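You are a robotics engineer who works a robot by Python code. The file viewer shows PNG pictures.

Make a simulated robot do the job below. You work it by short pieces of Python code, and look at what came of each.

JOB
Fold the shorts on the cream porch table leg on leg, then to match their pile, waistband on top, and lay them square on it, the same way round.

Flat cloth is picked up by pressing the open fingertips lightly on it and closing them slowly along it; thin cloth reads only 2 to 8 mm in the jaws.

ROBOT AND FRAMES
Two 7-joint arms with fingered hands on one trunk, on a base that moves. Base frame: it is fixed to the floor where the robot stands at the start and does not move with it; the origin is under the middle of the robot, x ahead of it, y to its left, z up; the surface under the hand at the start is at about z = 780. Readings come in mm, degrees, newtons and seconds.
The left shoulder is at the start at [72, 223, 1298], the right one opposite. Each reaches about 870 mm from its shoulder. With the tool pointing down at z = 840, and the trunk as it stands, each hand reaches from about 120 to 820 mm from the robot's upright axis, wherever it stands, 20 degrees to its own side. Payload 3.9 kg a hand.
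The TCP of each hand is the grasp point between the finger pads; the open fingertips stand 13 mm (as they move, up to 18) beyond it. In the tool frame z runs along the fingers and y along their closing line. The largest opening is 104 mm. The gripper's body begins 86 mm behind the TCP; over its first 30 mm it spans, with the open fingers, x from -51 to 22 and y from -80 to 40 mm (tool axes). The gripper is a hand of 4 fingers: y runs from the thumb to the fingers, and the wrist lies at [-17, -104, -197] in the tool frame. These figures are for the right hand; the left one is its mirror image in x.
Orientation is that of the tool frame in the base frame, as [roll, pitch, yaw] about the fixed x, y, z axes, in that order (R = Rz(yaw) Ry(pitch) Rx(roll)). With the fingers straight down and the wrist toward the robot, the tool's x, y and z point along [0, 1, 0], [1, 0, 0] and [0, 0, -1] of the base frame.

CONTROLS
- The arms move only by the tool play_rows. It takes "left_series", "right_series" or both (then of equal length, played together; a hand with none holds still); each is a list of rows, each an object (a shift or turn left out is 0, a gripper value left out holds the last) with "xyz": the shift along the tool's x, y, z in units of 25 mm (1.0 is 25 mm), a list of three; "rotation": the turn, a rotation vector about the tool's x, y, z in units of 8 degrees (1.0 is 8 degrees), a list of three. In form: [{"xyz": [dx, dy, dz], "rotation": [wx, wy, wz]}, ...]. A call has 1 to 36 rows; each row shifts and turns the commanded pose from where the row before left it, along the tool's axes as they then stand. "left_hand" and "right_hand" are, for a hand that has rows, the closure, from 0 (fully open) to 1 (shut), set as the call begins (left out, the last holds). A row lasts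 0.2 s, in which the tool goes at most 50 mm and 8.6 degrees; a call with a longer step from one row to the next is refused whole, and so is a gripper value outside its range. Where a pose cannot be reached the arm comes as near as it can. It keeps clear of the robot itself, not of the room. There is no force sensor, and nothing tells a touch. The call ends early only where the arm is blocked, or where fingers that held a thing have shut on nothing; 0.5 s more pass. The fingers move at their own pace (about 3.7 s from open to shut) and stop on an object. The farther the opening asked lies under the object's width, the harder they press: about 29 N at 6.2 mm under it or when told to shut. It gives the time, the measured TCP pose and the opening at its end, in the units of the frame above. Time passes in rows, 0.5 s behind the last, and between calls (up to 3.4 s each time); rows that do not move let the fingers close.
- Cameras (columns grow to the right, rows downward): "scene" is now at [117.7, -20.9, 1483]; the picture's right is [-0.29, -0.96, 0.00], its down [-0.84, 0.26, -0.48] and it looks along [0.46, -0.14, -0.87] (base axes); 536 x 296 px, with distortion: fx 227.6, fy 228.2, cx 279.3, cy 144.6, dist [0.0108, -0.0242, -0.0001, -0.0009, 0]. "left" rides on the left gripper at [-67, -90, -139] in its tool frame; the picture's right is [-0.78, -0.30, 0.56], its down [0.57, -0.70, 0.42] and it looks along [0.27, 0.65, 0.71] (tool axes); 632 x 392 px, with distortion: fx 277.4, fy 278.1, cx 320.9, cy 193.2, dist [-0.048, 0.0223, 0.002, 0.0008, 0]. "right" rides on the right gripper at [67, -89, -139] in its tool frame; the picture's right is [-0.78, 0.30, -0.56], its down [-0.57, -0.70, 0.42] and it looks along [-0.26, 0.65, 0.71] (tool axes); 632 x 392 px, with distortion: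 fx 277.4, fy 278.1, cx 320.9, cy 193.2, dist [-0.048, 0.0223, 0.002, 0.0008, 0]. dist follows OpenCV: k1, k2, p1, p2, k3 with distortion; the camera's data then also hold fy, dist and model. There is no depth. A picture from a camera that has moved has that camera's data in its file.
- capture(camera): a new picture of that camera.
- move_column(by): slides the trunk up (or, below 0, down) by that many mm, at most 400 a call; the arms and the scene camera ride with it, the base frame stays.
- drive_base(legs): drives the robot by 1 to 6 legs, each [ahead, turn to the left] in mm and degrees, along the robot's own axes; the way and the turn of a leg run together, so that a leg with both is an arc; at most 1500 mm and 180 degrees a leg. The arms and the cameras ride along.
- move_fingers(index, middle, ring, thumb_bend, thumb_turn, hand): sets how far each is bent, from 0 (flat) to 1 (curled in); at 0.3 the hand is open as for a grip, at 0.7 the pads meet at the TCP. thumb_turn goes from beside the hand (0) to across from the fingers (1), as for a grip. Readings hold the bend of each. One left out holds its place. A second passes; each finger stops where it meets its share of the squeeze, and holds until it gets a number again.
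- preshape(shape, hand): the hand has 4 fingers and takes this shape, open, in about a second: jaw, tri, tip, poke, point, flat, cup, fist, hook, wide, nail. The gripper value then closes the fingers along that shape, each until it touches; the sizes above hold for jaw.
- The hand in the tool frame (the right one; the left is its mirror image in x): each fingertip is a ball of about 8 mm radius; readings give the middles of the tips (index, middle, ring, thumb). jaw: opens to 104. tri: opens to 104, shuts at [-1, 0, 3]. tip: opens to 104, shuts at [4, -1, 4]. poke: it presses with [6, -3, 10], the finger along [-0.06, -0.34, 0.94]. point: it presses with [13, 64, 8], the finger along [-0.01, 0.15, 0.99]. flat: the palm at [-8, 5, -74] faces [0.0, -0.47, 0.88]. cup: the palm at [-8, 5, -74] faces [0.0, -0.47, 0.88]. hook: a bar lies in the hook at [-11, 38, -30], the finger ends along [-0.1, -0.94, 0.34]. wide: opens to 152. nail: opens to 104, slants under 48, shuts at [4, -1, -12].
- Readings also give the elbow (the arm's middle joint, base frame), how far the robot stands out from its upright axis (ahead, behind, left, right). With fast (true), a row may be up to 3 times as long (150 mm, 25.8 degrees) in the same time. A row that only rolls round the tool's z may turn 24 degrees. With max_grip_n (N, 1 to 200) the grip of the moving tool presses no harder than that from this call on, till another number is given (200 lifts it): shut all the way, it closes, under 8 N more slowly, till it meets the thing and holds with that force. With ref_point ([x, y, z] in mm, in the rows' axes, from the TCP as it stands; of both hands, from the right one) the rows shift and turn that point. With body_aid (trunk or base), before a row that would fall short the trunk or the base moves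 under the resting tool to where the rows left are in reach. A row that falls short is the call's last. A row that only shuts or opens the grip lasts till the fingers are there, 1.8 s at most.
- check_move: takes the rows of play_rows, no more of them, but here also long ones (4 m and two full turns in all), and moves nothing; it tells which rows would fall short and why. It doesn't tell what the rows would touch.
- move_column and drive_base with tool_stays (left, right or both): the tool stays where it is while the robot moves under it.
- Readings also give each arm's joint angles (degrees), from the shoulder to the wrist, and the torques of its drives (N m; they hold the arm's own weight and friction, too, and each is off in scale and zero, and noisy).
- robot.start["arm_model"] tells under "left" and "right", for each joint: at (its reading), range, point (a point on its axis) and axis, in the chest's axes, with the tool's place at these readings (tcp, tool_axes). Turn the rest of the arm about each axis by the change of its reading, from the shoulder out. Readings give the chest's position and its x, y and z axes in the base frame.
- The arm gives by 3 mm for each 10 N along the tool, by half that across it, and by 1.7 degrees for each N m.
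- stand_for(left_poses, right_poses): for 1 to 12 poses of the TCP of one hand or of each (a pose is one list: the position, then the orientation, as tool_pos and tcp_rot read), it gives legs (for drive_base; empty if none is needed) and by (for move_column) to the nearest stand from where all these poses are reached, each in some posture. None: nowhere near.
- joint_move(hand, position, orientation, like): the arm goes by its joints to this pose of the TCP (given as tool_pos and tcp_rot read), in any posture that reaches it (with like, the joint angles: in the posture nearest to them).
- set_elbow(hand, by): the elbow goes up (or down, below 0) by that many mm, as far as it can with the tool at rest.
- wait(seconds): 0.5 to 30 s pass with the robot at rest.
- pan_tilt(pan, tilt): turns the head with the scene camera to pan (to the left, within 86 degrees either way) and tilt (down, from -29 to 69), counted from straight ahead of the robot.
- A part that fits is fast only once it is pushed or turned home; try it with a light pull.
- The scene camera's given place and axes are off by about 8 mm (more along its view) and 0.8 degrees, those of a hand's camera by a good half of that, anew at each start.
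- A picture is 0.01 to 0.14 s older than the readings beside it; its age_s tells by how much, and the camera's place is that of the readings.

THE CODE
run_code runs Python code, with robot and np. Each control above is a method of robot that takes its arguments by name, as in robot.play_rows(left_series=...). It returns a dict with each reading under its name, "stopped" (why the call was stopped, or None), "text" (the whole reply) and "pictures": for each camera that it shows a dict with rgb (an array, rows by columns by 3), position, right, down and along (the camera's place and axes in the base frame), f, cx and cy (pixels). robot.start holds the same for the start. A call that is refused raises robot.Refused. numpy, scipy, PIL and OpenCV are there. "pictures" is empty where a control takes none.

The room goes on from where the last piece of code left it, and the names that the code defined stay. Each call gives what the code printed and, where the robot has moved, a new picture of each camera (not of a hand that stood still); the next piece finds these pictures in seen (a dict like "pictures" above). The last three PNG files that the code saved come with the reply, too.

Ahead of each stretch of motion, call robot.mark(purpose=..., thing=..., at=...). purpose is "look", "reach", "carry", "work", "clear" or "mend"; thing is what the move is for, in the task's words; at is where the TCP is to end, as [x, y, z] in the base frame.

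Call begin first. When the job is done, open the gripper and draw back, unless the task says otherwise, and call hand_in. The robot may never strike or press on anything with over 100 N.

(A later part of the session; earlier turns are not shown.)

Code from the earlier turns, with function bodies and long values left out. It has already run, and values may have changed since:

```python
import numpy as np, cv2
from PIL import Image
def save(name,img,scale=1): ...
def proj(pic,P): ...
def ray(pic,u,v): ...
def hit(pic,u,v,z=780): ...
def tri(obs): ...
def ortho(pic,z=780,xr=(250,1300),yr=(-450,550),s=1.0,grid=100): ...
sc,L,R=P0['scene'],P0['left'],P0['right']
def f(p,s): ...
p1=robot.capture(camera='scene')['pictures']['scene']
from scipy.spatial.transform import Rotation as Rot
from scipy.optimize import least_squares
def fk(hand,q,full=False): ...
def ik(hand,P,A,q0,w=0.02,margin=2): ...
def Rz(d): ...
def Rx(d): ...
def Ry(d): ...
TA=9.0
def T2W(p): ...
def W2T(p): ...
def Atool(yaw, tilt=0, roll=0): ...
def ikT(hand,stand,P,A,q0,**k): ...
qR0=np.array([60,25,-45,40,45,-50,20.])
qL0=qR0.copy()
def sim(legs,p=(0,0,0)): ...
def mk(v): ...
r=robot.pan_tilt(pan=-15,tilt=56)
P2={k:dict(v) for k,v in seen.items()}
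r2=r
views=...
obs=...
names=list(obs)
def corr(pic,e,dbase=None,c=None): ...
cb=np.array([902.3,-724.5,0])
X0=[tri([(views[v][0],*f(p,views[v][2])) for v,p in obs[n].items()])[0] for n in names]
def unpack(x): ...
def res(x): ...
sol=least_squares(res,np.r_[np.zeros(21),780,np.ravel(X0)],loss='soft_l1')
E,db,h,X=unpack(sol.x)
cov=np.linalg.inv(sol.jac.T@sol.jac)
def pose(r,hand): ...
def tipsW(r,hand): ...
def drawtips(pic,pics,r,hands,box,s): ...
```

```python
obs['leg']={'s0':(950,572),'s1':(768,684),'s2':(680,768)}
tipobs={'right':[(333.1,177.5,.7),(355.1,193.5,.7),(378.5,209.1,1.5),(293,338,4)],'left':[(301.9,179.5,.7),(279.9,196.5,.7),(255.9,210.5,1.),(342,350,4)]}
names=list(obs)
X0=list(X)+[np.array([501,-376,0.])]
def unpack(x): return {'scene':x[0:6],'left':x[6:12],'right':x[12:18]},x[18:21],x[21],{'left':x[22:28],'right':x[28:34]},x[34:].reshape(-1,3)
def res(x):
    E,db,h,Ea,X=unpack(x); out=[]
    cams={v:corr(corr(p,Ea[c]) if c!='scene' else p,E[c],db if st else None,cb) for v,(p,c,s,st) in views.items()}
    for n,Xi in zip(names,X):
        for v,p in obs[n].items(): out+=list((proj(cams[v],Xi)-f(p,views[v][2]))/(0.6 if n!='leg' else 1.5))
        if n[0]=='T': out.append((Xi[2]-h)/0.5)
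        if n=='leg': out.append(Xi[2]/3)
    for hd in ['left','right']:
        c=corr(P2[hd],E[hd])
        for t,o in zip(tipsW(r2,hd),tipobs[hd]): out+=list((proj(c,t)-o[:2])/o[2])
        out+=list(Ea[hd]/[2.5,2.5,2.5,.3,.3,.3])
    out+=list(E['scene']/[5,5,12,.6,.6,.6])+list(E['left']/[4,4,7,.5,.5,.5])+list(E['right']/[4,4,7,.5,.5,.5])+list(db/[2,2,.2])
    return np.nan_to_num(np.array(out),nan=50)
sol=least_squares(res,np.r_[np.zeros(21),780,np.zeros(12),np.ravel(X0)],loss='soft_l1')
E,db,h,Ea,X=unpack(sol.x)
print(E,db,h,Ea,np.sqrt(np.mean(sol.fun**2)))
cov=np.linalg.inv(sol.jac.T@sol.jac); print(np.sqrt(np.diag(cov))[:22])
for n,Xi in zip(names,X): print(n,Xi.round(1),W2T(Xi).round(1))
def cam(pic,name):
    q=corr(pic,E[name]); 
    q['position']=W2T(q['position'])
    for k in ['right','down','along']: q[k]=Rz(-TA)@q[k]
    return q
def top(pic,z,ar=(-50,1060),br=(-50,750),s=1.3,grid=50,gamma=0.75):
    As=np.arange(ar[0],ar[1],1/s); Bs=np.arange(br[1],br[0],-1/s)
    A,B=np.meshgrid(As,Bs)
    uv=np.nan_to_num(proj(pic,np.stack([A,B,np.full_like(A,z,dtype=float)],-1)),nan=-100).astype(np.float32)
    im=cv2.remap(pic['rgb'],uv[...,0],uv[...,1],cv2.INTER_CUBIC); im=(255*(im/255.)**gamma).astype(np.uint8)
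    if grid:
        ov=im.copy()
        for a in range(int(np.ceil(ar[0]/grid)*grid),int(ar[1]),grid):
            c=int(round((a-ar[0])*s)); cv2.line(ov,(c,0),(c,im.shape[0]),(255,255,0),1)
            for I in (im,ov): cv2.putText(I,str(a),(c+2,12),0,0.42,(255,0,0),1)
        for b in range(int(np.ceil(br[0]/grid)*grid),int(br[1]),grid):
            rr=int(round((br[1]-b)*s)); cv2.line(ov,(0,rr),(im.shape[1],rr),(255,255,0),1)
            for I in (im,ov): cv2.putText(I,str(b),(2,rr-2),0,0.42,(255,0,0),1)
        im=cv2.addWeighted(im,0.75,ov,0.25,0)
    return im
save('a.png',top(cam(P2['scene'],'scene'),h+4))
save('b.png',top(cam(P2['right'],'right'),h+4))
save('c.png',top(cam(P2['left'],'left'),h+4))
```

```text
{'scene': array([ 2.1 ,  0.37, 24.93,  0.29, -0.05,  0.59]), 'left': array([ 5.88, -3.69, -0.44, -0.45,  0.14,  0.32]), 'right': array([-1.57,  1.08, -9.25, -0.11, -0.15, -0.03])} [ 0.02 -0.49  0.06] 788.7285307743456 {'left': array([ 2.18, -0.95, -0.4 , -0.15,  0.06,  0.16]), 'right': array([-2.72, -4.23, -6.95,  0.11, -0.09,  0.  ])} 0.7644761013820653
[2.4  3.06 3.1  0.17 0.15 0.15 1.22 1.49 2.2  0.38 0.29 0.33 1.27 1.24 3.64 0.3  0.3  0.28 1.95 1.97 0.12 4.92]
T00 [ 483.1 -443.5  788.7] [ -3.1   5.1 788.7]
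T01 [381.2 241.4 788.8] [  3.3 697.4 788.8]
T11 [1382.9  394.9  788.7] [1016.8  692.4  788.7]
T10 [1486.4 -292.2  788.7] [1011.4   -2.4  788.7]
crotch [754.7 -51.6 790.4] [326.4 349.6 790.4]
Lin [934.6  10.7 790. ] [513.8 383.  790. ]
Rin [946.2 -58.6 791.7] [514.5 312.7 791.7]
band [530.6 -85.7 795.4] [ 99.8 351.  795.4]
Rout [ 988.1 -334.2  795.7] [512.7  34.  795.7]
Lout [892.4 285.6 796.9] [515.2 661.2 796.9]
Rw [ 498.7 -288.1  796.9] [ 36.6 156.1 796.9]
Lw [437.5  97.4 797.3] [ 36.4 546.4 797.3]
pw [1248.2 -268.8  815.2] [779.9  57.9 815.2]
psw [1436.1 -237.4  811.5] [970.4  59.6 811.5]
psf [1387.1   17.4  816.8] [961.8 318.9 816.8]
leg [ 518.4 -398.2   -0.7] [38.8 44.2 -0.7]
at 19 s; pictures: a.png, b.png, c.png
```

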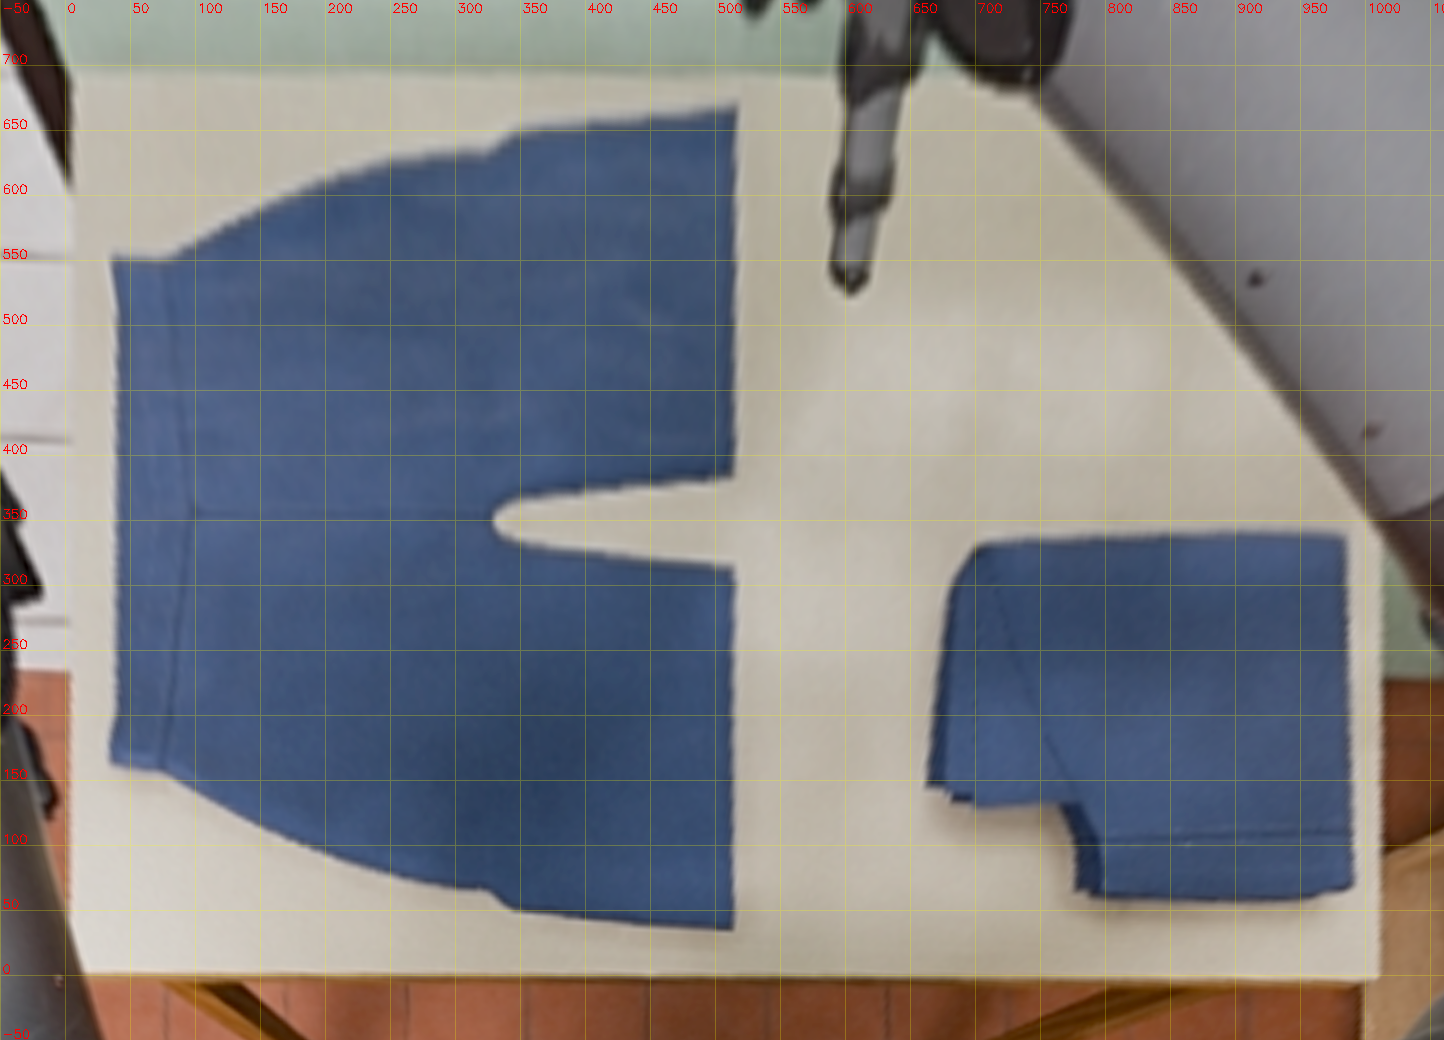

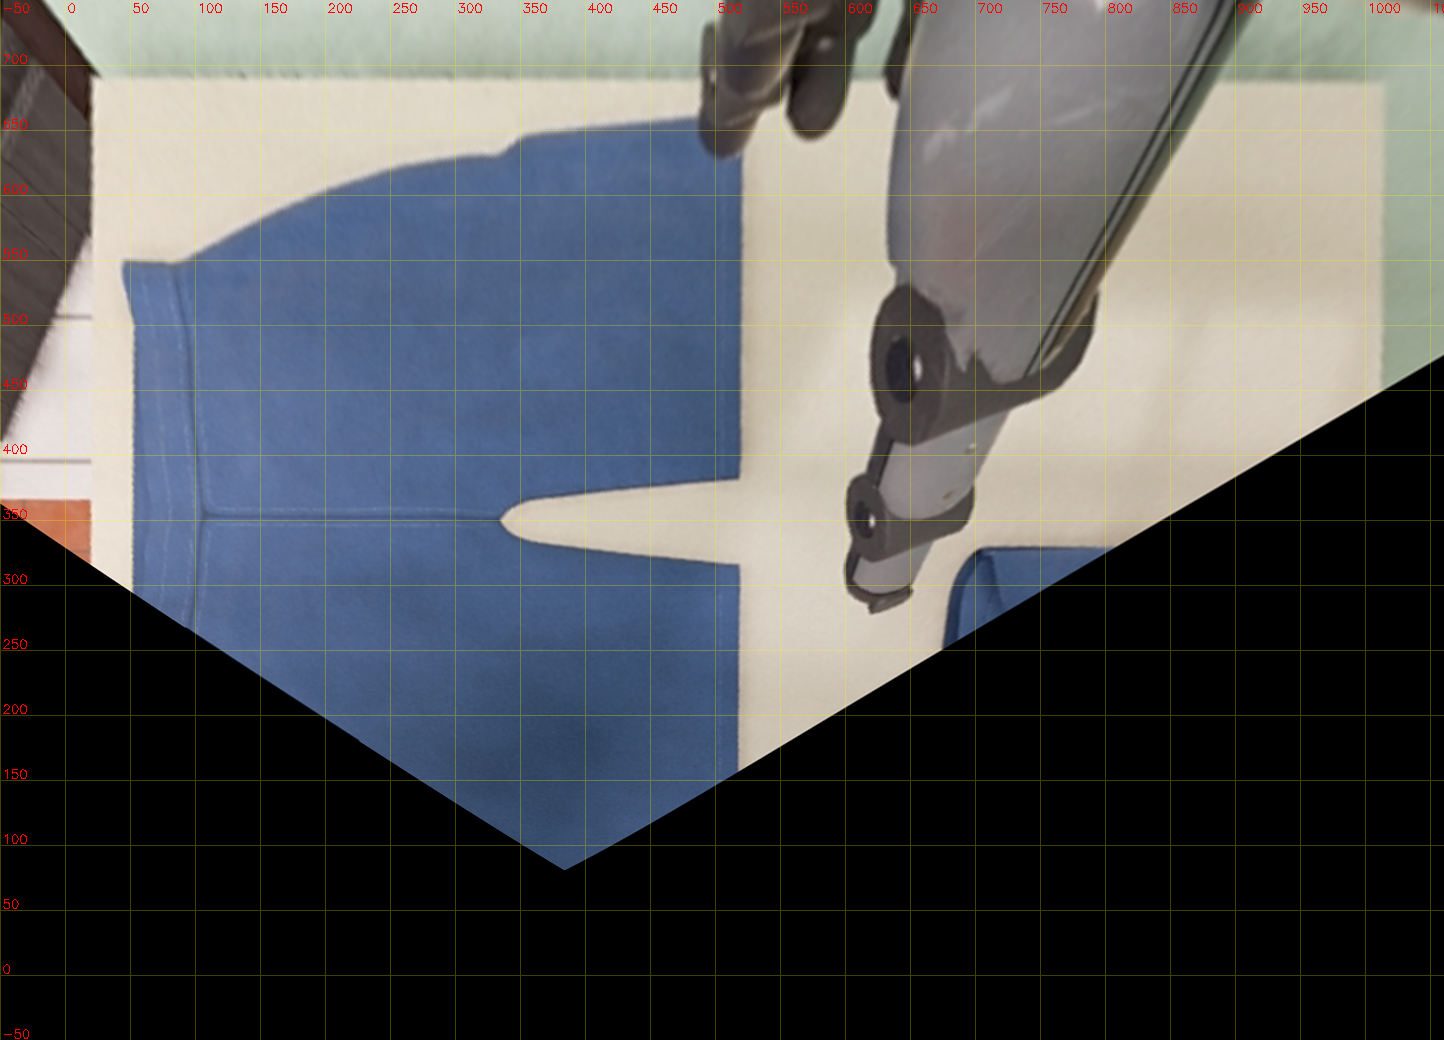

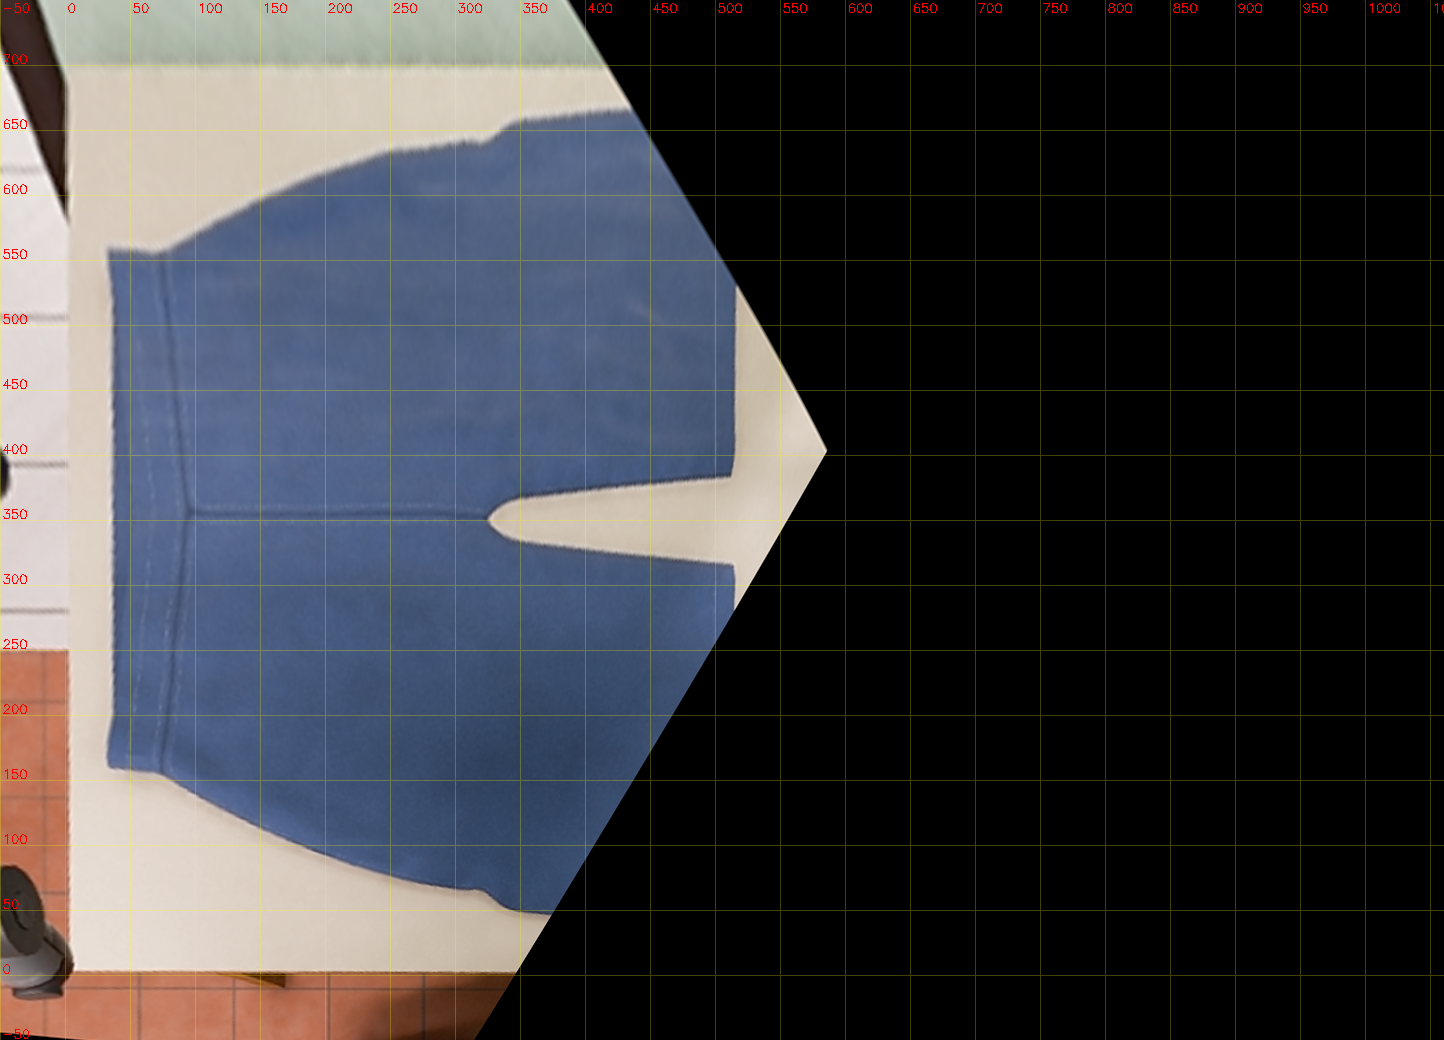

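```python
from scipy.spatial.transform import Slerp
from scipy.interpolate import PchipInterpolator
last=r2; CMD={}
def poseT(r,hand):
    p,A=pose(r,hand); return W2T(p),Rz(-TA)@A
def standT(r):
    c=W2T(r['chest position']); ax=r['chest axes'][0]; return np.array([c[0],c[1],np.degrees(np.arctan2(ax[1],ax[0]))-TA,c[2]])
def sync(r=None):
    for hd in ['left','right']: CMD[hd]=poseT(r or last,hd)
def rows_from(start,poses):
    p,A=start; out=[]
    for q,B in poses:
        out.append({'xyz':[float(x) for x in A.T@(np.asarray(q)-p)/25],'rotation':[float(x) for x in np.degrees(Rot.from_matrix(A.T@B).as_rotvec())/8]})
        p,A=np.asarray(q,float),B
    return out
def ease(n):
    t=np.arange(1,n+1)/n; return 0.5-0.5*np.cos(np.pi*t)
def path(start,way,n,ts=None,prof=None):
    pts=[start]+list(way); Ps=np.array([p for p,_ in pts],float)
    if ts is None:
        d=np.r_[0,np.cumsum(np.linalg.norm(np.diff(Ps,axis=0),axis=1)+1e-3)]; ts=d/d[-1]
    fp=PchipInterpolator(ts,Ps); sl=Slerp(ts,Rot.from_matrix([A for _,A in pts]))
    u=np.clip(ease(n) if prof is None else prof,0,1)
    return [(fp(t),sl(t).as_matrix()) for t in u]
def show(r):
    print('t',r['time'],'stopped',r['stopped'],'stand',standT(r).round(1))
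    for hd in ['left','right']:
        p,A=poseT(r,hd)
        print(hd,'T',p.round(1),'err',(p-CMD[hd][0]).round(1),'rot err',np.degrees(Rot.from_matrix(A@CMD[hd][1].T).as_rotvec()).round(1),'w',r[hd+'_grip_width'],'q',r[hd+'_joint angles'])
        print('    tips',r[hd+'_fingertips'],'tq',r[hd+'_joint torques'],'elbowT',W2T(r[hd+'_elbow']).round())
    extra=[l for l in r['text'].split('\n') if not l.startswith(('left_','right_','time','trunk','robot x','stands','chest','head'))]
    if extra: print(extra)
def args(Lp,Rp):
    kw={}
    if Lp is not None: kw['left_series']=rows_from(CMD['left'],Lp)
    if Rp is not None: kw['right_series']=rows_from(CMD['right'],Rp)
    return kw
def check(Lp=None,Rp=None):
    c=robot.check_move(**args(Lp,Rp)); print(c['text']); return c
def play(Lp=None,Rp=None,quiet=False,**k):
    global last
    r=robot.play_rows(**args(Lp,Rp),**k); last=r
    if Lp is not None: CMD['left']=(np.array(Lp[-1][0],float),Lp[-1][1])
    if Rp is not None: CMD['right']=(np.array(Rp[-1][0],float),Rp[-1][1])
    if not quiet: show(r)
    return r
def mark(purpose,thing,pT): robot.mark(purpose=purpose,thing=thing,at=[float(x) for x in T2W(pT).round()])
sync(r2); print(standT(r2))
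def arc(th,a,bc,Rr,z0=803,k=1.0): return np.array([a,bc+Rr*np.cos(np.radians(th)),z0+k*Rr*np.sin(np.radians(th))])
for st in [(335,-200,102.6,1177),(335,-200,102.6,1400),(380,-400,102.6,1177)]:
    print(st); q1=qR0;q2=qL0
    for th in [0,30,60,90,120,150,180]:
        a=ikT('right',st,arc(th,485,348,272),Atool(90),q1); b=ikT('left',st,arc(th,65,351,158),Atool(90),q2)
        q1,q2=a[0],b[0]
        print(th,a[0].round(),round(a[1]),round(a[2]),'|',b[0].round(),round(b[1]),round(b[2]))
```

```text
[ 366.6  -337.61  102.89 1297.5 ]
(335, -200, 102.6, 1177)
0 [ 49.  34. -41.  50.  34. -50.  37.] 0 0 | [ 52.  23. -48.  57.  36. -51.  29.] 0 0
30 [ 46.  46. -33.  79.  37. -72.  41.] 0 0 | [ 51.  30. -43.  75.  37. -64.  32.] 0 0
60 [ 39.  56. -22. 108.  42. -91.  49.] 0 0 | [ 45.  38. -38.  96.  38. -75.  36.] 0 0
90 [  25.   58.   -7.  137.   47. -107.   58.] 0 0 | [ 36.  46. -33. 116.  38. -83.  41.] 0 0
120 [  21.   57.   -6.  142.   53. -113.   61.] 85 9 | [ 21.  52. -29. 132.  34. -83.  44.] 0 0
150 [-37. -21. -47. 142. -59. -88.  11.] 81 11 | [  5.  55. -31. 139.  24. -75.  45.] 0 0
180 [-64.  19. -36. 142. -45. -48.  48.] 26 3 | [ -3.  53. -37. 133.  12. -64.  46.] 0 0
(335, -200, 102.6, 1400)
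0 [  57.   18. -145.   19.   83.   -5.   85.] 64 3 | [  60.    4. -145.   19.   86.   -3.   67.] 54 3
30 [  64.   14. -145.    4.  150.  -26.   19.] 20 2 | [  64.    2. -119.   11.  114.  -18.   15.] 0 0
60 [  73.   17. -145.    4.  158.  -47.   11.] 115 14 | [  68.    0. -145.    4.  159.  -29.   -3.] 60 6
90 [  76.   16. -145.    4.  160.  -63.    9.] 205 28 | [  68.    2. -142.    4.  162.  -37.   -9.] 119 13
120 [  67.   10. -145.    4.  156.  -64.   14.] 280 38 | [  62.    4. -135.    4.  162.  -37.  -18.] 162 18
150 [  54.   71. -137.  135.  -24.  -77.  141.] 0 0 | [  52.    6. -120.    4.  162.  -27.  -37.] 175 16
180 [  39.   51. -133.  107.  -25.  -75.  152.] 0 0 | [ 41.   6. -91.   4. 162. -14. -68.] 144 8
(380, -400, 102.6, 1177)
0 [  75.   25. -111.   21.   89.  -22.   47.] 135 11 | [  77.   13. -100.   21.   89.  -23.   25.] 123 10
30 [ 83.  28. -97.  21.  90. -36.  33.] 80 8 | [ 82.  15. -91.  21.  90. -31.  18.] 89 9
60 [ 91.  30. -88.  21.  90. -55.  26.] 4 0 | [ 85.  17. -83.  21.  90. -41.  11.] 37 4
90 [ 93.  70. -88.  93.  73. -63.  62.] 0 0 | [ 86.  38. -87.  55.  83. -45.  29.] 0 0
120 [ 89.  88. -89. 128.  62. -66.  81.] 0 0 | [ 81.  56. -88.  86.  67. -44.  48.] 0 0
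150 [ 19.  70. -35. 142.  31. -87.  78.] 0 0 | [ 73.  63. -89.  99.  52. -42.  60.] 0 0
180 [  8.  64. -51. 133.   5. -75.  84.] 0 0 | [ 63.  60. -90.  96.  39. -37.  67.] 0 0
at 19 s; pictures: none, as the robot has not moved
```

```python
qRm=np.array([25,58,-7,130,47,-100,58.]); qLm=np.array([36,46,-33,116,38,-83,41.])
for st in [(335,-200,102.6,1400),(335,-200,102.6,1450),(360,-310,102.6,1300),(335,-230,90,1350)]:
    print(st); q1=qRm;q2=qLm
    for th in [90,120,150,180]:
        a=ikT('right',st,arc(th,485,348,272),Atool(90),q1); b=ikT('left',st,arc(th,65,351,158),Atool(90),q2)
        q1,q2=a[0],b[0]
        print(th,a[0].round(),round(a[1]),round(a[2]),'|',b[0].round(),round(b[1]),round(b[2]))
print('F2')
def arc2(th,b,ac=309,Rr=230,z0=806): return np.array([ac-Rr*np.cos(np.radians(th)),b,z0+Rr*np.sin(np.radians(th))])
for st in [(335,-200,102.6,1250),(335,-200,90,1250)]:
  for lab,(yl,bl,yr,br) in {'inward Lfar':(0,325,180,185),'inward Rfar':(0,185,180,325)}.items():
    print(st,lab); q1=qRm;q2=qLm
    for th in [0,45,90,135,180]:
        a=ikT('right',st,arc2(th,br),Atool(yr),q1); b=ikT('left',st,arc2(th,bl),Atool(yl),q2)
        q1,q2=a[0],b[0]
        print(th,a[0].round(),round(a[1]),round(a[2]),'|',b[0].round(),round(b[1]),round(b[2]))
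```

```text
(335, -200, 102.6, 1400)
90 [  3.  55. -27. 128.  17. -77.  61.] 0 0 | [ 23.  37. -46.  95.  18. -55.  41.] 0 0
120 [-28.  35. -25. 142. -10. -75.  49.] 0 0 | [ 10.  42. -45. 107.  11. -53.  45.] 0 0
150 [-47.  34. -34. 131. -34. -51.  62.] 0 0 | [ -1.  42. -46. 105.   1. -45.  48.] 0 0
180 [-44.  25. -33. 102. -53. -33.  81.] 0 0 | [ -4.  35. -46.  90.  -8. -34.  50.] 0 0
(335, -200, 102.6, 1450)
90 [  1.  52. -31. 122.  11. -70.  62.] 0 0 | [ 22.  33. -48.  86.  15. -48.  41.] 0 0
120 [-22.  54. -36. 135. -11. -67.  71.] 0 0 | [  9.  38. -47.  98.   7. -47.  45.] 0 0
150 [-34.  48. -45. 122. -36. -53.  86.] 0 0 | [ -1.  36. -47.  94.  -3. -38.  48.] 0 0
180 [-28.  37. -50.  90. -55. -40. 107.] 0 0 | [ -3.  27. -45.  76. -13. -26.  50.] 0 0
(360, -310, 102.6, 1300)
90 [ 29.  51. -26. 112.  32. -86.  53.] 0 0 | [ 43.  33. -43.  79.  34. -60.  31.] 0 0
120 [  7.  55. -25. 138.  21. -89.  63.] 0 0 | [ 30.  40. -41.  98.  29. -62.  36.] 0 0
150 [-14.  56. -38. 142.  -5. -77.  72.] 0 0 | [ 18.  43. -42. 103.  21. -57.  39.] 0 0
180 [-19.  49. -48. 121. -23. -60.  82.] 0 0 | [ 13.  38. -45.  94.  13. -47.  41.] 0 0
(335, -230, 90, 1350)
90 [ 29.  44. -38. 117.  24. -83.  54.] 0 0 | [ 13.  49. -32. 106.  24. -60.  44.] 0 0
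120 [  7.  51. -42. 139.   9. -84.  62.] 0 0 | [ -2.  52. -30. 118.  16. -58.  48.] 0 0
150 [-12.  55. -54. 137. -17. -69.  72.] 0 0 | [-13.  50. -31. 117.   4. -50.  51.] 0 0
180 [-15.  47. -60. 112. -33. -52.  84.] 0 0 | [-15.  42. -34. 104.  -5. -39.  52.] 0 0
F2
(335, -200, 102.6, 1250) inward Lfar
0 [ 34.  13. -66.  92.  39. -55.  -5.] 0 0 | [ 36.  27. -30.  71.  77. -83. -79.] 0 0
45 [ 37.  26. -53. 121.  48. -76.   2.] 0 0 | [ 41.  30. -27.  93.  80. -93. -55.] 0 0
90 [  12.   12.  -18.  142.   49. -113.  -20.] 2 0 | [ 52.  15. -35.  94.  74. -91. -36.] 0 0
135 [  -9.   18.    9.  142.   64. -113.  -46.] 9 1 | [ 59.  -4. -47.  72.  64. -76. -34.] 0 0
180 [-22.  18.   8. 124.  58. -95. -74.] 0 0 | [ 72. -21. -78.  29. 100. -45. -54.] 11 1
(335, -200, 102.6, 1250) inward Rfar
0 [ 45.   4. -50.  63.  55. -55. -31.] 0 0 | [ 12.  45. -30. 107.  79. -77. -69.] 0 0
45 [ 44.  19. -40.  96.  58. -77. -19.] 0 0 | [ 21.  47. -25. 127.  85. -87. -44.] 0 0
90 [ 32.  36. -20. 117.  72. -91. -23.] 0 0 | [ 39.  28. -40. 128.  74. -89. -19.] 0 0
135 [ 10.  44.  -1. 117.  80. -92. -45.] 0 0 | [ 45.   7. -60. 107.  56. -78. -13.] 0 0
180 [  2.  41.  -5.  98.  75. -80. -69.] 0 0 | [ 41.  -5. -73.  78.  50. -56. -23.] 0 0
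(335, -200, 90, 1250) inward Lfar
0 [ 39.  -1. -70.  79.  44. -55. -14.] 0 0 | [ 20.  40. -20.  85.  80. -81. -75.] 0 0
45 [ 43.  11. -57. 110.  50. -77.  -5.] 0 0 | [ 26.  44. -16. 106.  84. -91. -51.] 0 0
90 [ 32.  30. -36. 134.  66. -91. -11.] 0 0 | [ 42.  31. -27. 108.  76. -91. -30.] 0 0
135 [  5.  42. -12. 137.  76. -92. -38.] 0 0 | [ 49.  11. -43.  89.  62. -78. -26.] 0 0
180 [ -7.  42. -17. 118.  71. -78. -64.] 0 0 | [ 50.  -5. -53.  55.  61. -56. -41.] 0 0
(335, -200, 90, 1250) inward Rfar
0 [ 61. -19. -48.  30.  65. -51. -49.] 0 0 | [ -8.  50. -13. 115.  80. -75. -69.] 0 0
45 [ 52.   2. -43.  80.  57. -77. -27.] 0 0 | [  0.  55.  -6. 136.  87. -85. -44.] 0 0
90 [ 43.  20. -28. 104.  68. -93. -28.] 0 0 | [ 27.  39. -28. 138.  73. -90. -15.] 0 0
135 [ 27.  33. -15. 107.  74. -95. -47.] 0 0 | [ 36.  18. -53. 118.  51. -80.  -9.] 0 0
180 [ 19.  33. -18.  88.  71. -83. -70.] 0 0 | [ 33.   7. -66.  90.  42. -59. -17.] 0 0
at 19 s; pictures: none, as the robot has not moved
```

```python
mark("reach","shorts, far leg",[485,622,850])
r=robot.drive_base(legs=[[135,0]]); print(r['stopped'],standT(r),[l for l in r['text'].split('\n') if 'short' in l])
r=robot.move_column(by=-115); last=r; sync(); show(r)
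gR=np.array([483,618,850.]); gL=np.array([64,508,850.])
n=14
Rp=path(CMD['right'],[(gR+[10,-70,60],Atool(93)),(gR,Atool(90))],n)
Lp=path(CMD['left'],[(gL+[10,-110,70],Atool(93)),(gL,Atool(90))],n)
check(Lp+[(gL-[0,0,55],Atool(90))],Rp+[(gR-[0,-4,55],Atool(90))])
```

```text
None [ 336.19 -208.05  102.88 1297.5 ] []
t 23.0 stopped None stand [ 336.3 -208.   102.9 1182.5]
left T [111.3 167.8 993.3] err [0. 0. 0.] rot err [0. 0. 0.] w 103.7 q [7.2, 1.5, -28.4, 144.2, -15.4, -115.9, 20.7]
    tips [[-11.7, 58.4, 3.1], [11.1, 59.7, 4.0], [34.7, 59.6, 0.8], [-0.7, -60.4, 0.7]] tq [6.01, -2.78, -0.46, 6.25, -0.7, 0.94, 0.08] elbowT [  98. -126.  899.]
right T [449.9 389.4 990.1] err [0. 0. 0.] rot err [0. 0. 0.] w 103.7 q [23.6, 58.8, -20.6, 126.8, 41.4, -85.6, 48.0]
    tips [[11.7, 58.5, 3.6], [-11.4, 60.0, 4.5], [-35.3, 59.6, 0.3], [-0.5, -59.8, 1.1]] tq [10.96, 6.61, 7.76, 3.06, -1.16, 0.62, 0.05] elbowT [ 737.   83. 1054.]
every row is in reach
left fingertips at the last pose, as now bent (base frame): [[473.0, 123.0, 791.0], [450.0, 121.0, 790.0], [427.0, 117.0, 794.0], [480.0, 4.0, 793.0]]
right fingertips at the last pose, as now bent (base frame): [[845.0, 298.0, 791.0], [868.0, 303.0, 790.0], [892.0, 306.0, 794.0], [876.0, 182.0, 793.0]]
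at 23 s; pictures: scene, right, left
```

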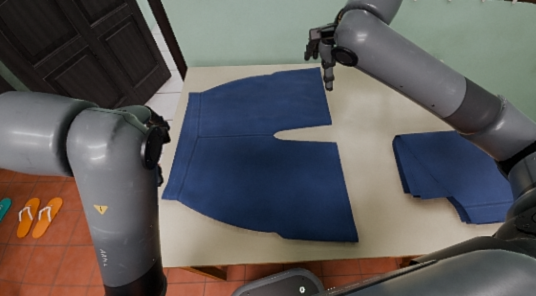

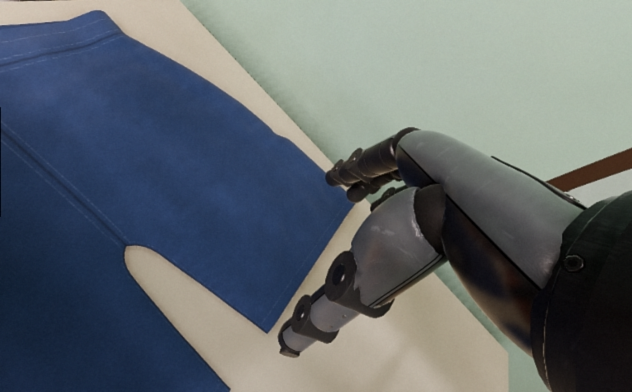

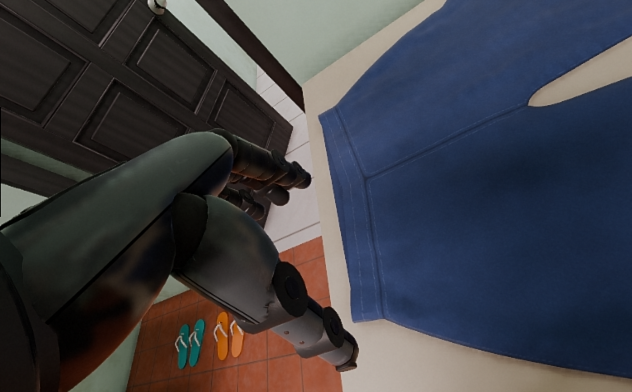

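```python
P3={k:dict(v) for k,v in seen.items()}; r3=last
mark("reach","shorts, far waist and hem corners",gR)
r=play(Lp,Rp,left_hand=0.5,right_hand=0.5)
```

```text
t 26.2 stopped None stand [ 336.2 -207.4  102.9 1182.8]
left T [ 63.6 507.2 848.5] err [-0.4 -0.8 -1.5] rot err [-0.2 -0.1  0.1] w 50.8 q [50.0, 12.5, -25.6, 56.5, 22.8, -60.8, 16.7]
    tips [[-10.6, 33.3, 4.3], [11.0, 33.4, 4.8], [32.2, 33.8, -0.7], [-0.3, -33.7, 2.2]] tq [16.7, 3.82, 1.92, 9.6, -1.15, 0.79, 0.09] elbowT [  36.   55. 1022.]
right T [482.2 617.5 848.3] err [-0.8 -0.5 -1.7] rot err [-0.  -0.   0.1] w 51.1 q [50.1, 35.2, -37.3, 54.0, 34.2, -55.7, 36.1]
    tips [[10.0, 34.0, 3.9], [-11.6, 33.8, 4.2], [-31.7, 33.8, 0.0], [0.3, -33.9, 1.1]] tq [18.54, 7.89, 5.8, 4.98, -1.04, 0.61, 0.09] elbowT [ 595.  176. 1057.]
["left joints allow a turn about the tool's z of: [40.0, -60.0]", "right joints allow a turn about the tool's z of: [50.0, -40.0]"]
at 26 s; pictures: scene, right, left
```

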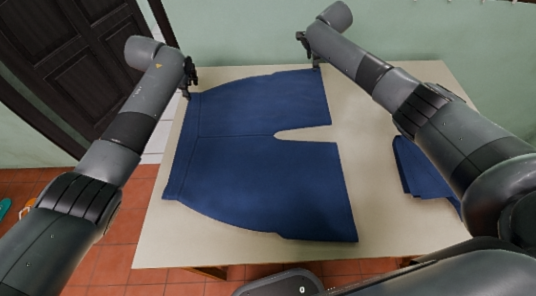

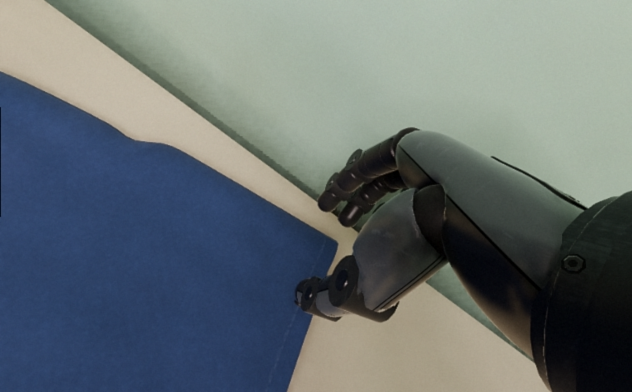

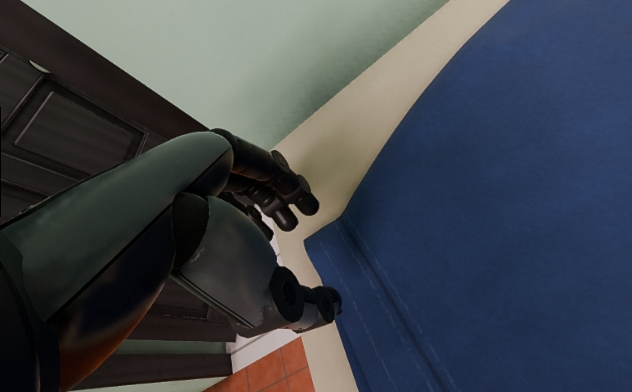

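```python
P4={k:dict(v) for k,v in seen.items()}; r4=last
def crop(pic,box,s,g=0.6):
    im=np.array(Image.fromarray(pic['rgb'][box[1]:box[3],box[0]:box[2]]).resize(((box[2]-box[0])*s,(box[3]-box[1])*s),Image.LANCZOS))
    return (255*(im/255.)**g).astype(np.uint8)
save('a.png',drawtips(P4['right'],[P4['right'],corr(P4['right'],E['right'])],r4,['right'],(250,150,420,350),5))
save('b.png',drawtips(P4['left'],[P4['left'],corr(P4['left'],E['left'])],r4,['left'],(230,150,400,350),5))
for z in [785,790,795]:
    print(z,hit(cam(P4['right'],'right'),337.5,241.5,z).round(1),hit(cam(P4['left'],'left'),303.5,240.5,z).round(1))
print(tri([(cam(P4['left'],'left'),303.5,240.5),(cam(P3['left'],'left'),318,115.5),(cam(P2['left'],'left'),*f((820,290),2.5)),(cam(L,'left'),*f((1119,710),2.5))]))
save('c.png',np.hstack([top(cam(P4['left'],'left'),793,(-20,250),(420,720),2.5),top(cam(P4['right'],'right'),793,(300,570),(420,720),2.5)]))
```

```text
785 [524.3 670.1 785. ] [ 28.2 561.3 785. ]
790 [521.6 666.5 790. ] [ 31.  557.7 790. ]
795 [518.9 662.9 795. ] [ 33.7 554.1 795. ]
(array([ 36.73, 548.82, 798.91]), [2.1, 2.3, 1.4, 2.5])
at 26 s; pictures: a.png, b.png, c.png
```

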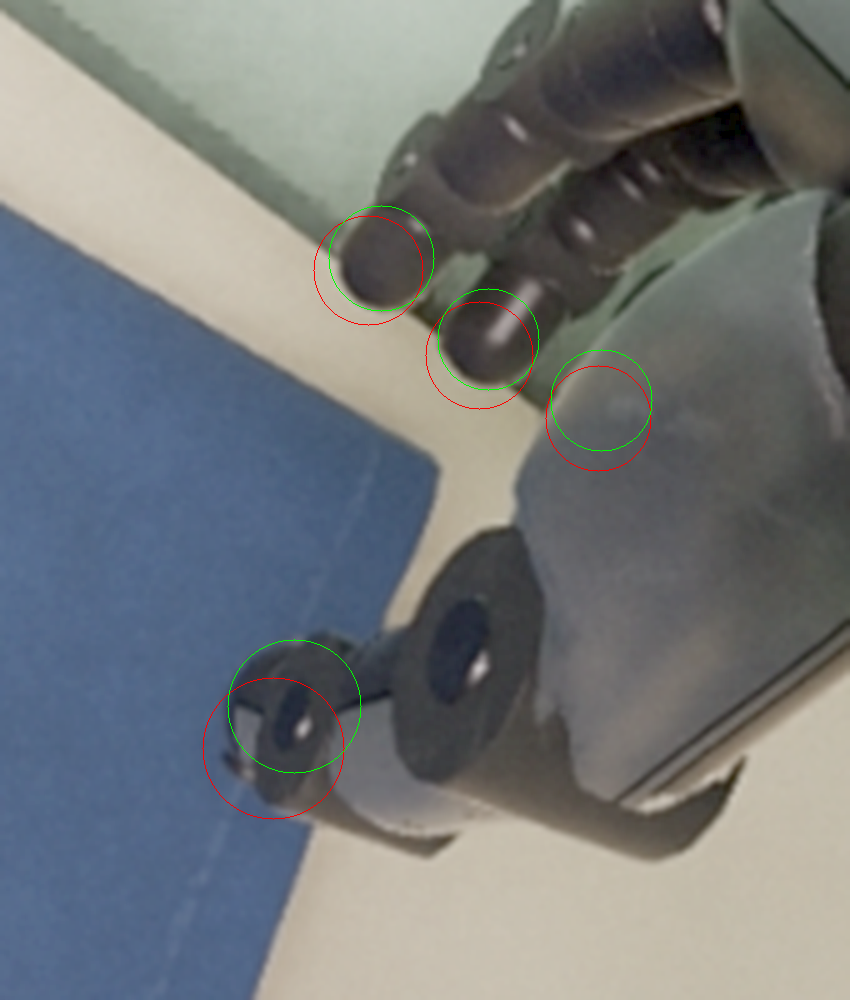

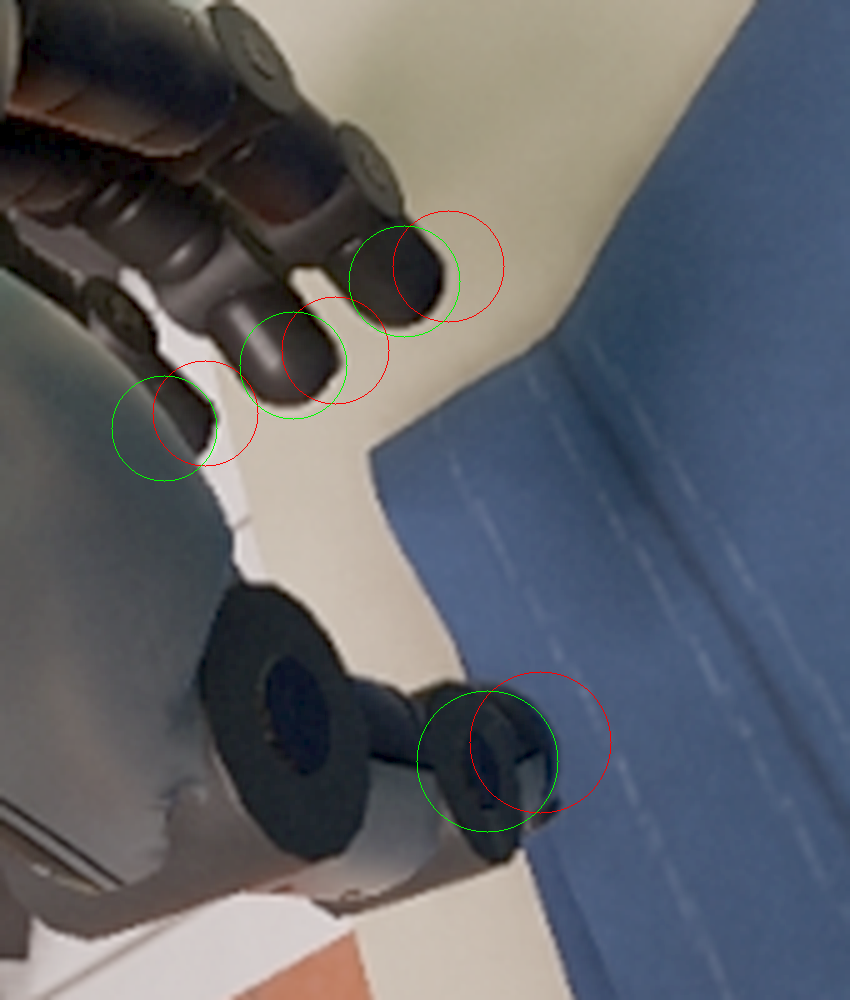

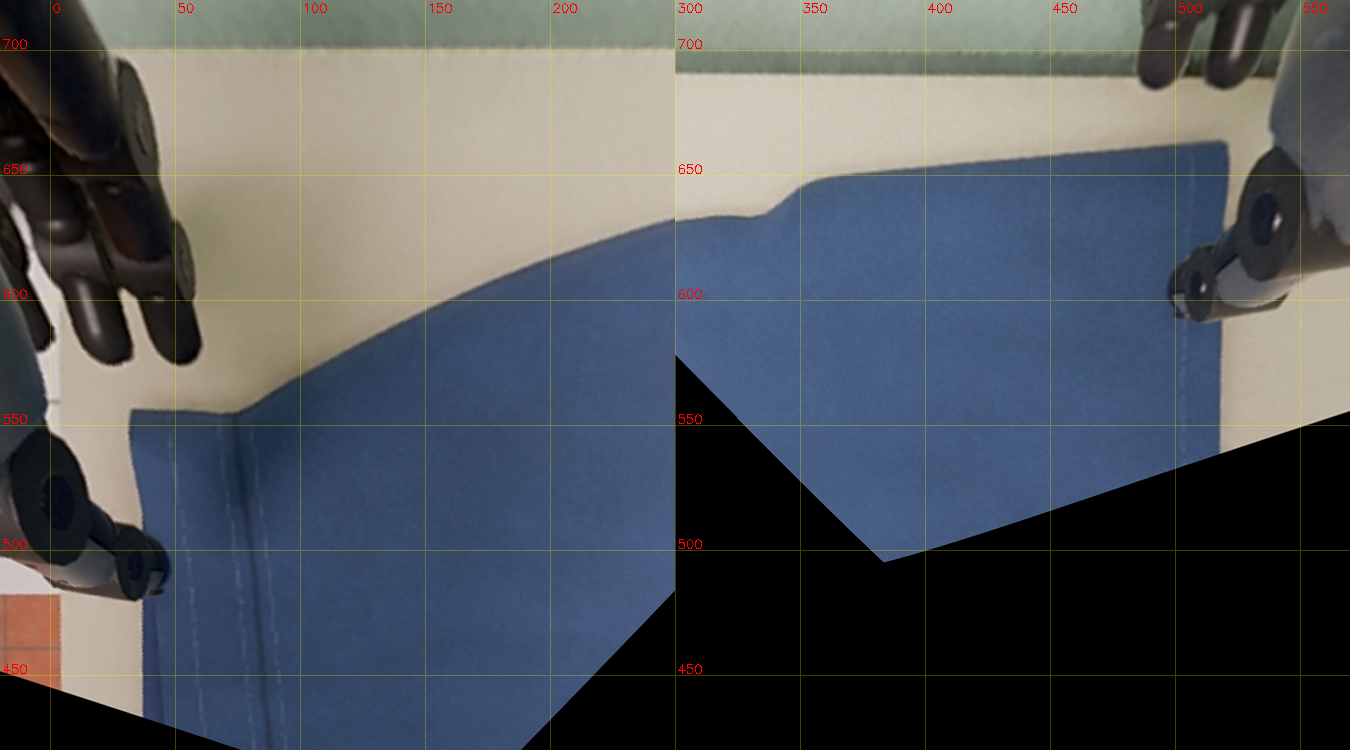

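```python
gR=np.array([487,618,804.]); gL=np.array([65,508,806.])
mark("reach","shorts, far waist and hem corners",gR)
r=play(path(CMD['left'],[(gL,Atool(90))],6),path(CMD['right'],[(gR,Atool(90))],6))
```

```text
t 27.7 stopped None stand [ 336.2 -207.8  102.9 1183. ]
left T [ 64.4 507.8 805.6] err [-0.6 -0.2 -0.4] rot err [-0.1 -0.1  0.1] w 50.8 q [50.1, 12.4, -30.8, 50.2, 25.0, -53.4, 18.3]
    tips [[-10.6, 33.3, 4.3], [11.0, 33.4, 4.8], [32.2, 33.8, -0.7], [-0.3, -33.7, 2.2]] tq [15.63, 3.82, 1.9, 8.52, -1.0, 0.76, 0.08] elbowT [  38.   55. 1022.]
right T [486.6 618.1 802.6] err [-0.4  0.1 -1.4] rot err [-0.  -0.   0.2] w 51.1 q [50.1, 31.6, -39.0, 45.5, 33.8, -48.7, 35.0]
    tips [[10.0, 34.0, 3.9], [-11.6, 33.8, 4.2], [-31.7, 33.8, 0.0], [0.3, -33.9, 1.1]] tq [19.06, 7.68, 4.85, 4.8, -0.99, 0.61, 0.1] elbowT [ 577.  175. 1048.]
["left joints allow a turn about the tool's z of: [30.0, -50.0]", "right joints allow a turn about the tool's z of: [40.0, -30.0]"]
at 28 s; pictures: scene, right, left
```

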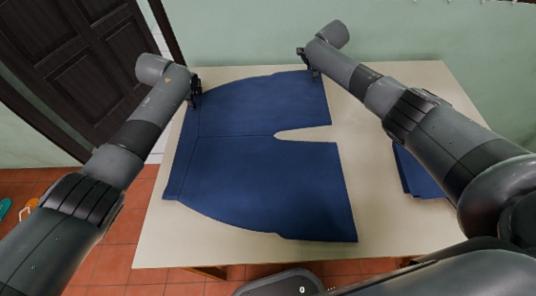

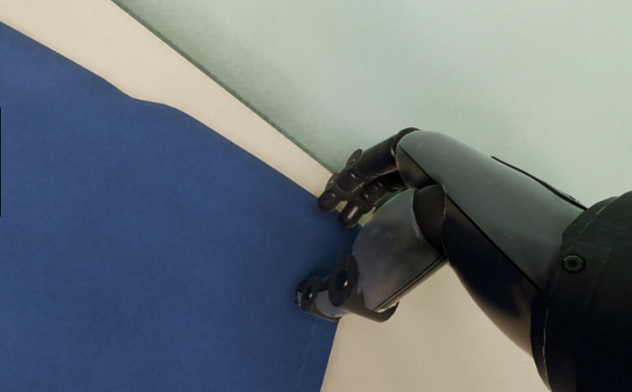

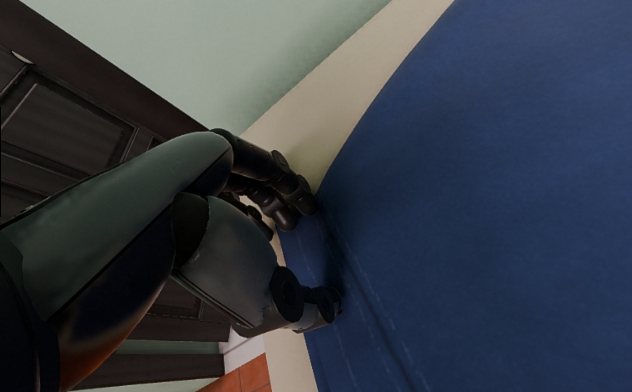

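```python
gR=np.array([487,618,797.]); gL=np.array([65,508,798.])
mark("reach","shorts, far waist and hem corners",gR)
r=play(path(CMD['left'],[(gL,Atool(90))],3),path(CMD['right'],[(gR,Atool(90))],3))
def hands(box=(200,130,420,350),s=3,g=0.55,name='a.png'):
    pl=robot.capture(camera='left')['pictures']['left']; pr=robot.capture(camera='right')['pictures']['right']
    bl=(632-box[2]+10,box[1],632-box[0]+10,box[3])
    save(name,np.hstack([crop(pl,bl,s,g),crop(pr,box,s,g)]))
hands()
```

```text
t 29.5 stopped None stand [ 336.5 -209.2  102.9 1183. ]
left T [ 64.8 508.4 804. ] err [-0.2  0.4  6. ] rot err [0.5 0.  0.1] w 51.8 q [50.0, 12.2, -30.9, 49.6, 24.7, -52.3, 18.3]
    tips [[-10.4, 34.2, 3.8], [10.3, 33.2, 2.8], [32.2, 33.8, -0.7], [-0.1, -34.8, 2.1]] tq [11.33, 0.77, 0.7, 4.54, 0.11, -0.01, -0.01] elbowT [  39.   55. 1021.]
right T [486.8 618.2 795.2] err [-0.2  0.2 -1.8] rot err [0.1 0.  0.1] w 51.1 q [50.5, 30.5, -39.4, 42.9, 34.0, -47.2, 34.5]
    tips [[10.0, 34.0, 3.9], [-11.6, 33.8, 4.2], [-31.7, 33.8, 0.0], [0.3, -33.9, 1.1]] tq [19.54, 7.01, 4.35, 4.34, -0.85, 0.74, 0.01] elbowT [ 572.  176. 1048.]
["left joints allow a turn about the tool's z of: [30.0, -50.0]", "right joints allow a turn about the tool's z of: [30.0, -20.0]"]
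at 29 s; pictures: scene, right, a.png
```

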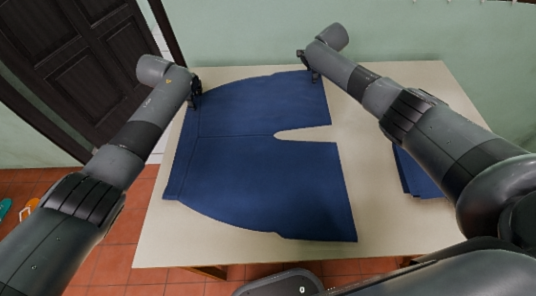

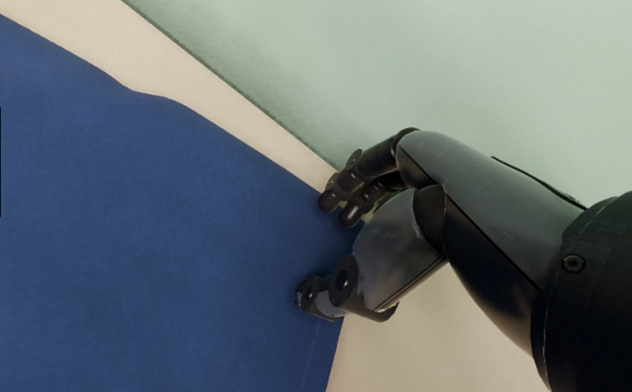

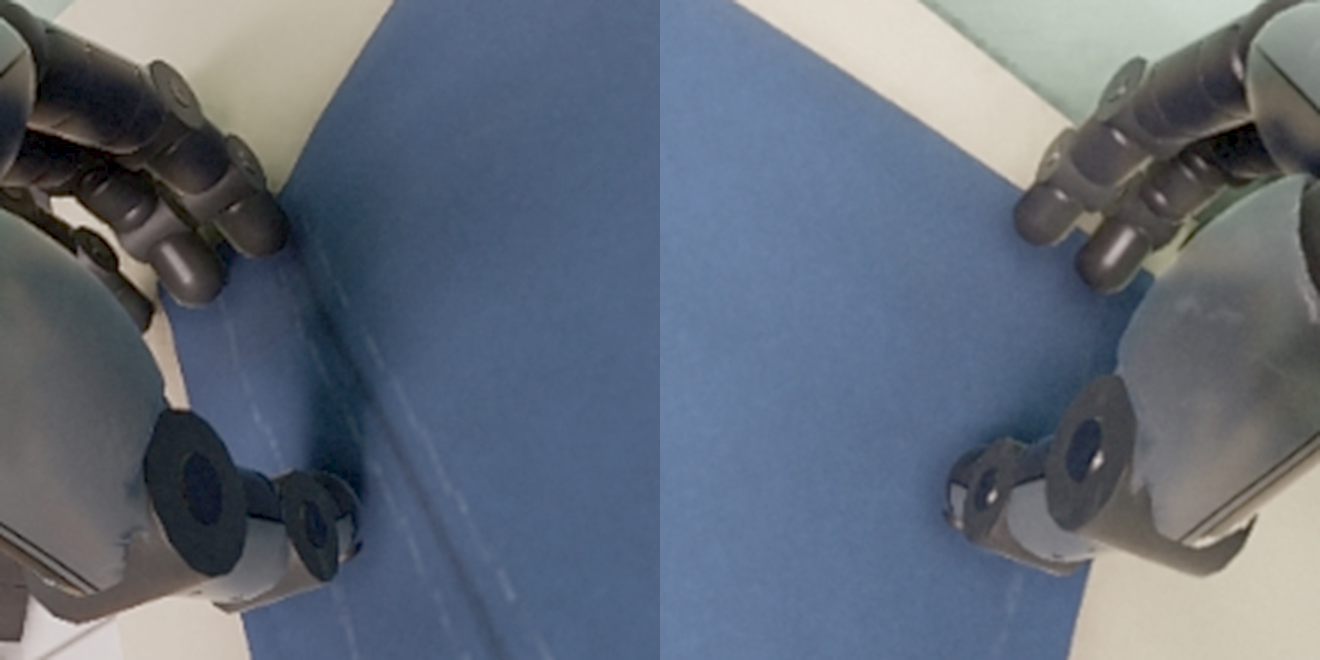

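```python
gR=np.array([487,618,790.])
mark("reach","shorts, far hem corner",gR)
r=play(None,path(CMD['right'],[(gR,Atool(90))],3))
hands()
```

```text
t 30.6 stopped None stand [ 336.5 -210.6  102.9 1183.4]
left T [ 64.7 507.6 804.7] err [-0.3 -0.4  6.7] rot err [0.7 0.1 0.1] w 52.2 q [50.0, 12.2, -30.9, 49.6, 24.6, -52.2, 18.4]
    tips [[-9.9, 33.6, 3.5], [11.3, 34.5, 3.7], [32.2, 33.8, -0.7], [0.1, -34.9, 2.9]] tq [10.91, 1.38, 0.61, 5.13, 0.12, -0.04, 0.1] elbowT [  39.   55. 1021.]
right T [486.8 618.6 793.4] err [-0.2  0.6  3.4] rot err [0.3 0.  0.1] w 51.8 q [51.0, 29.9, -39.6, 41.3, 34.1, -46.2, 34.1]
    tips [[10.7, 32.8, 3.8], [-11.6, 33.7, 2.4], [-31.7, 33.8, 0.0], [0.2, -35.5, 2.9]] tq [14.87, 5.18, 3.08, 2.83, -0.26, 0.0, -0.09] elbowT [ 569.  176. 1049.]
["right joints allow a turn about the tool's z of: [30.0, -20.0]"]
at 31 s; pictures: scene, a.png
```

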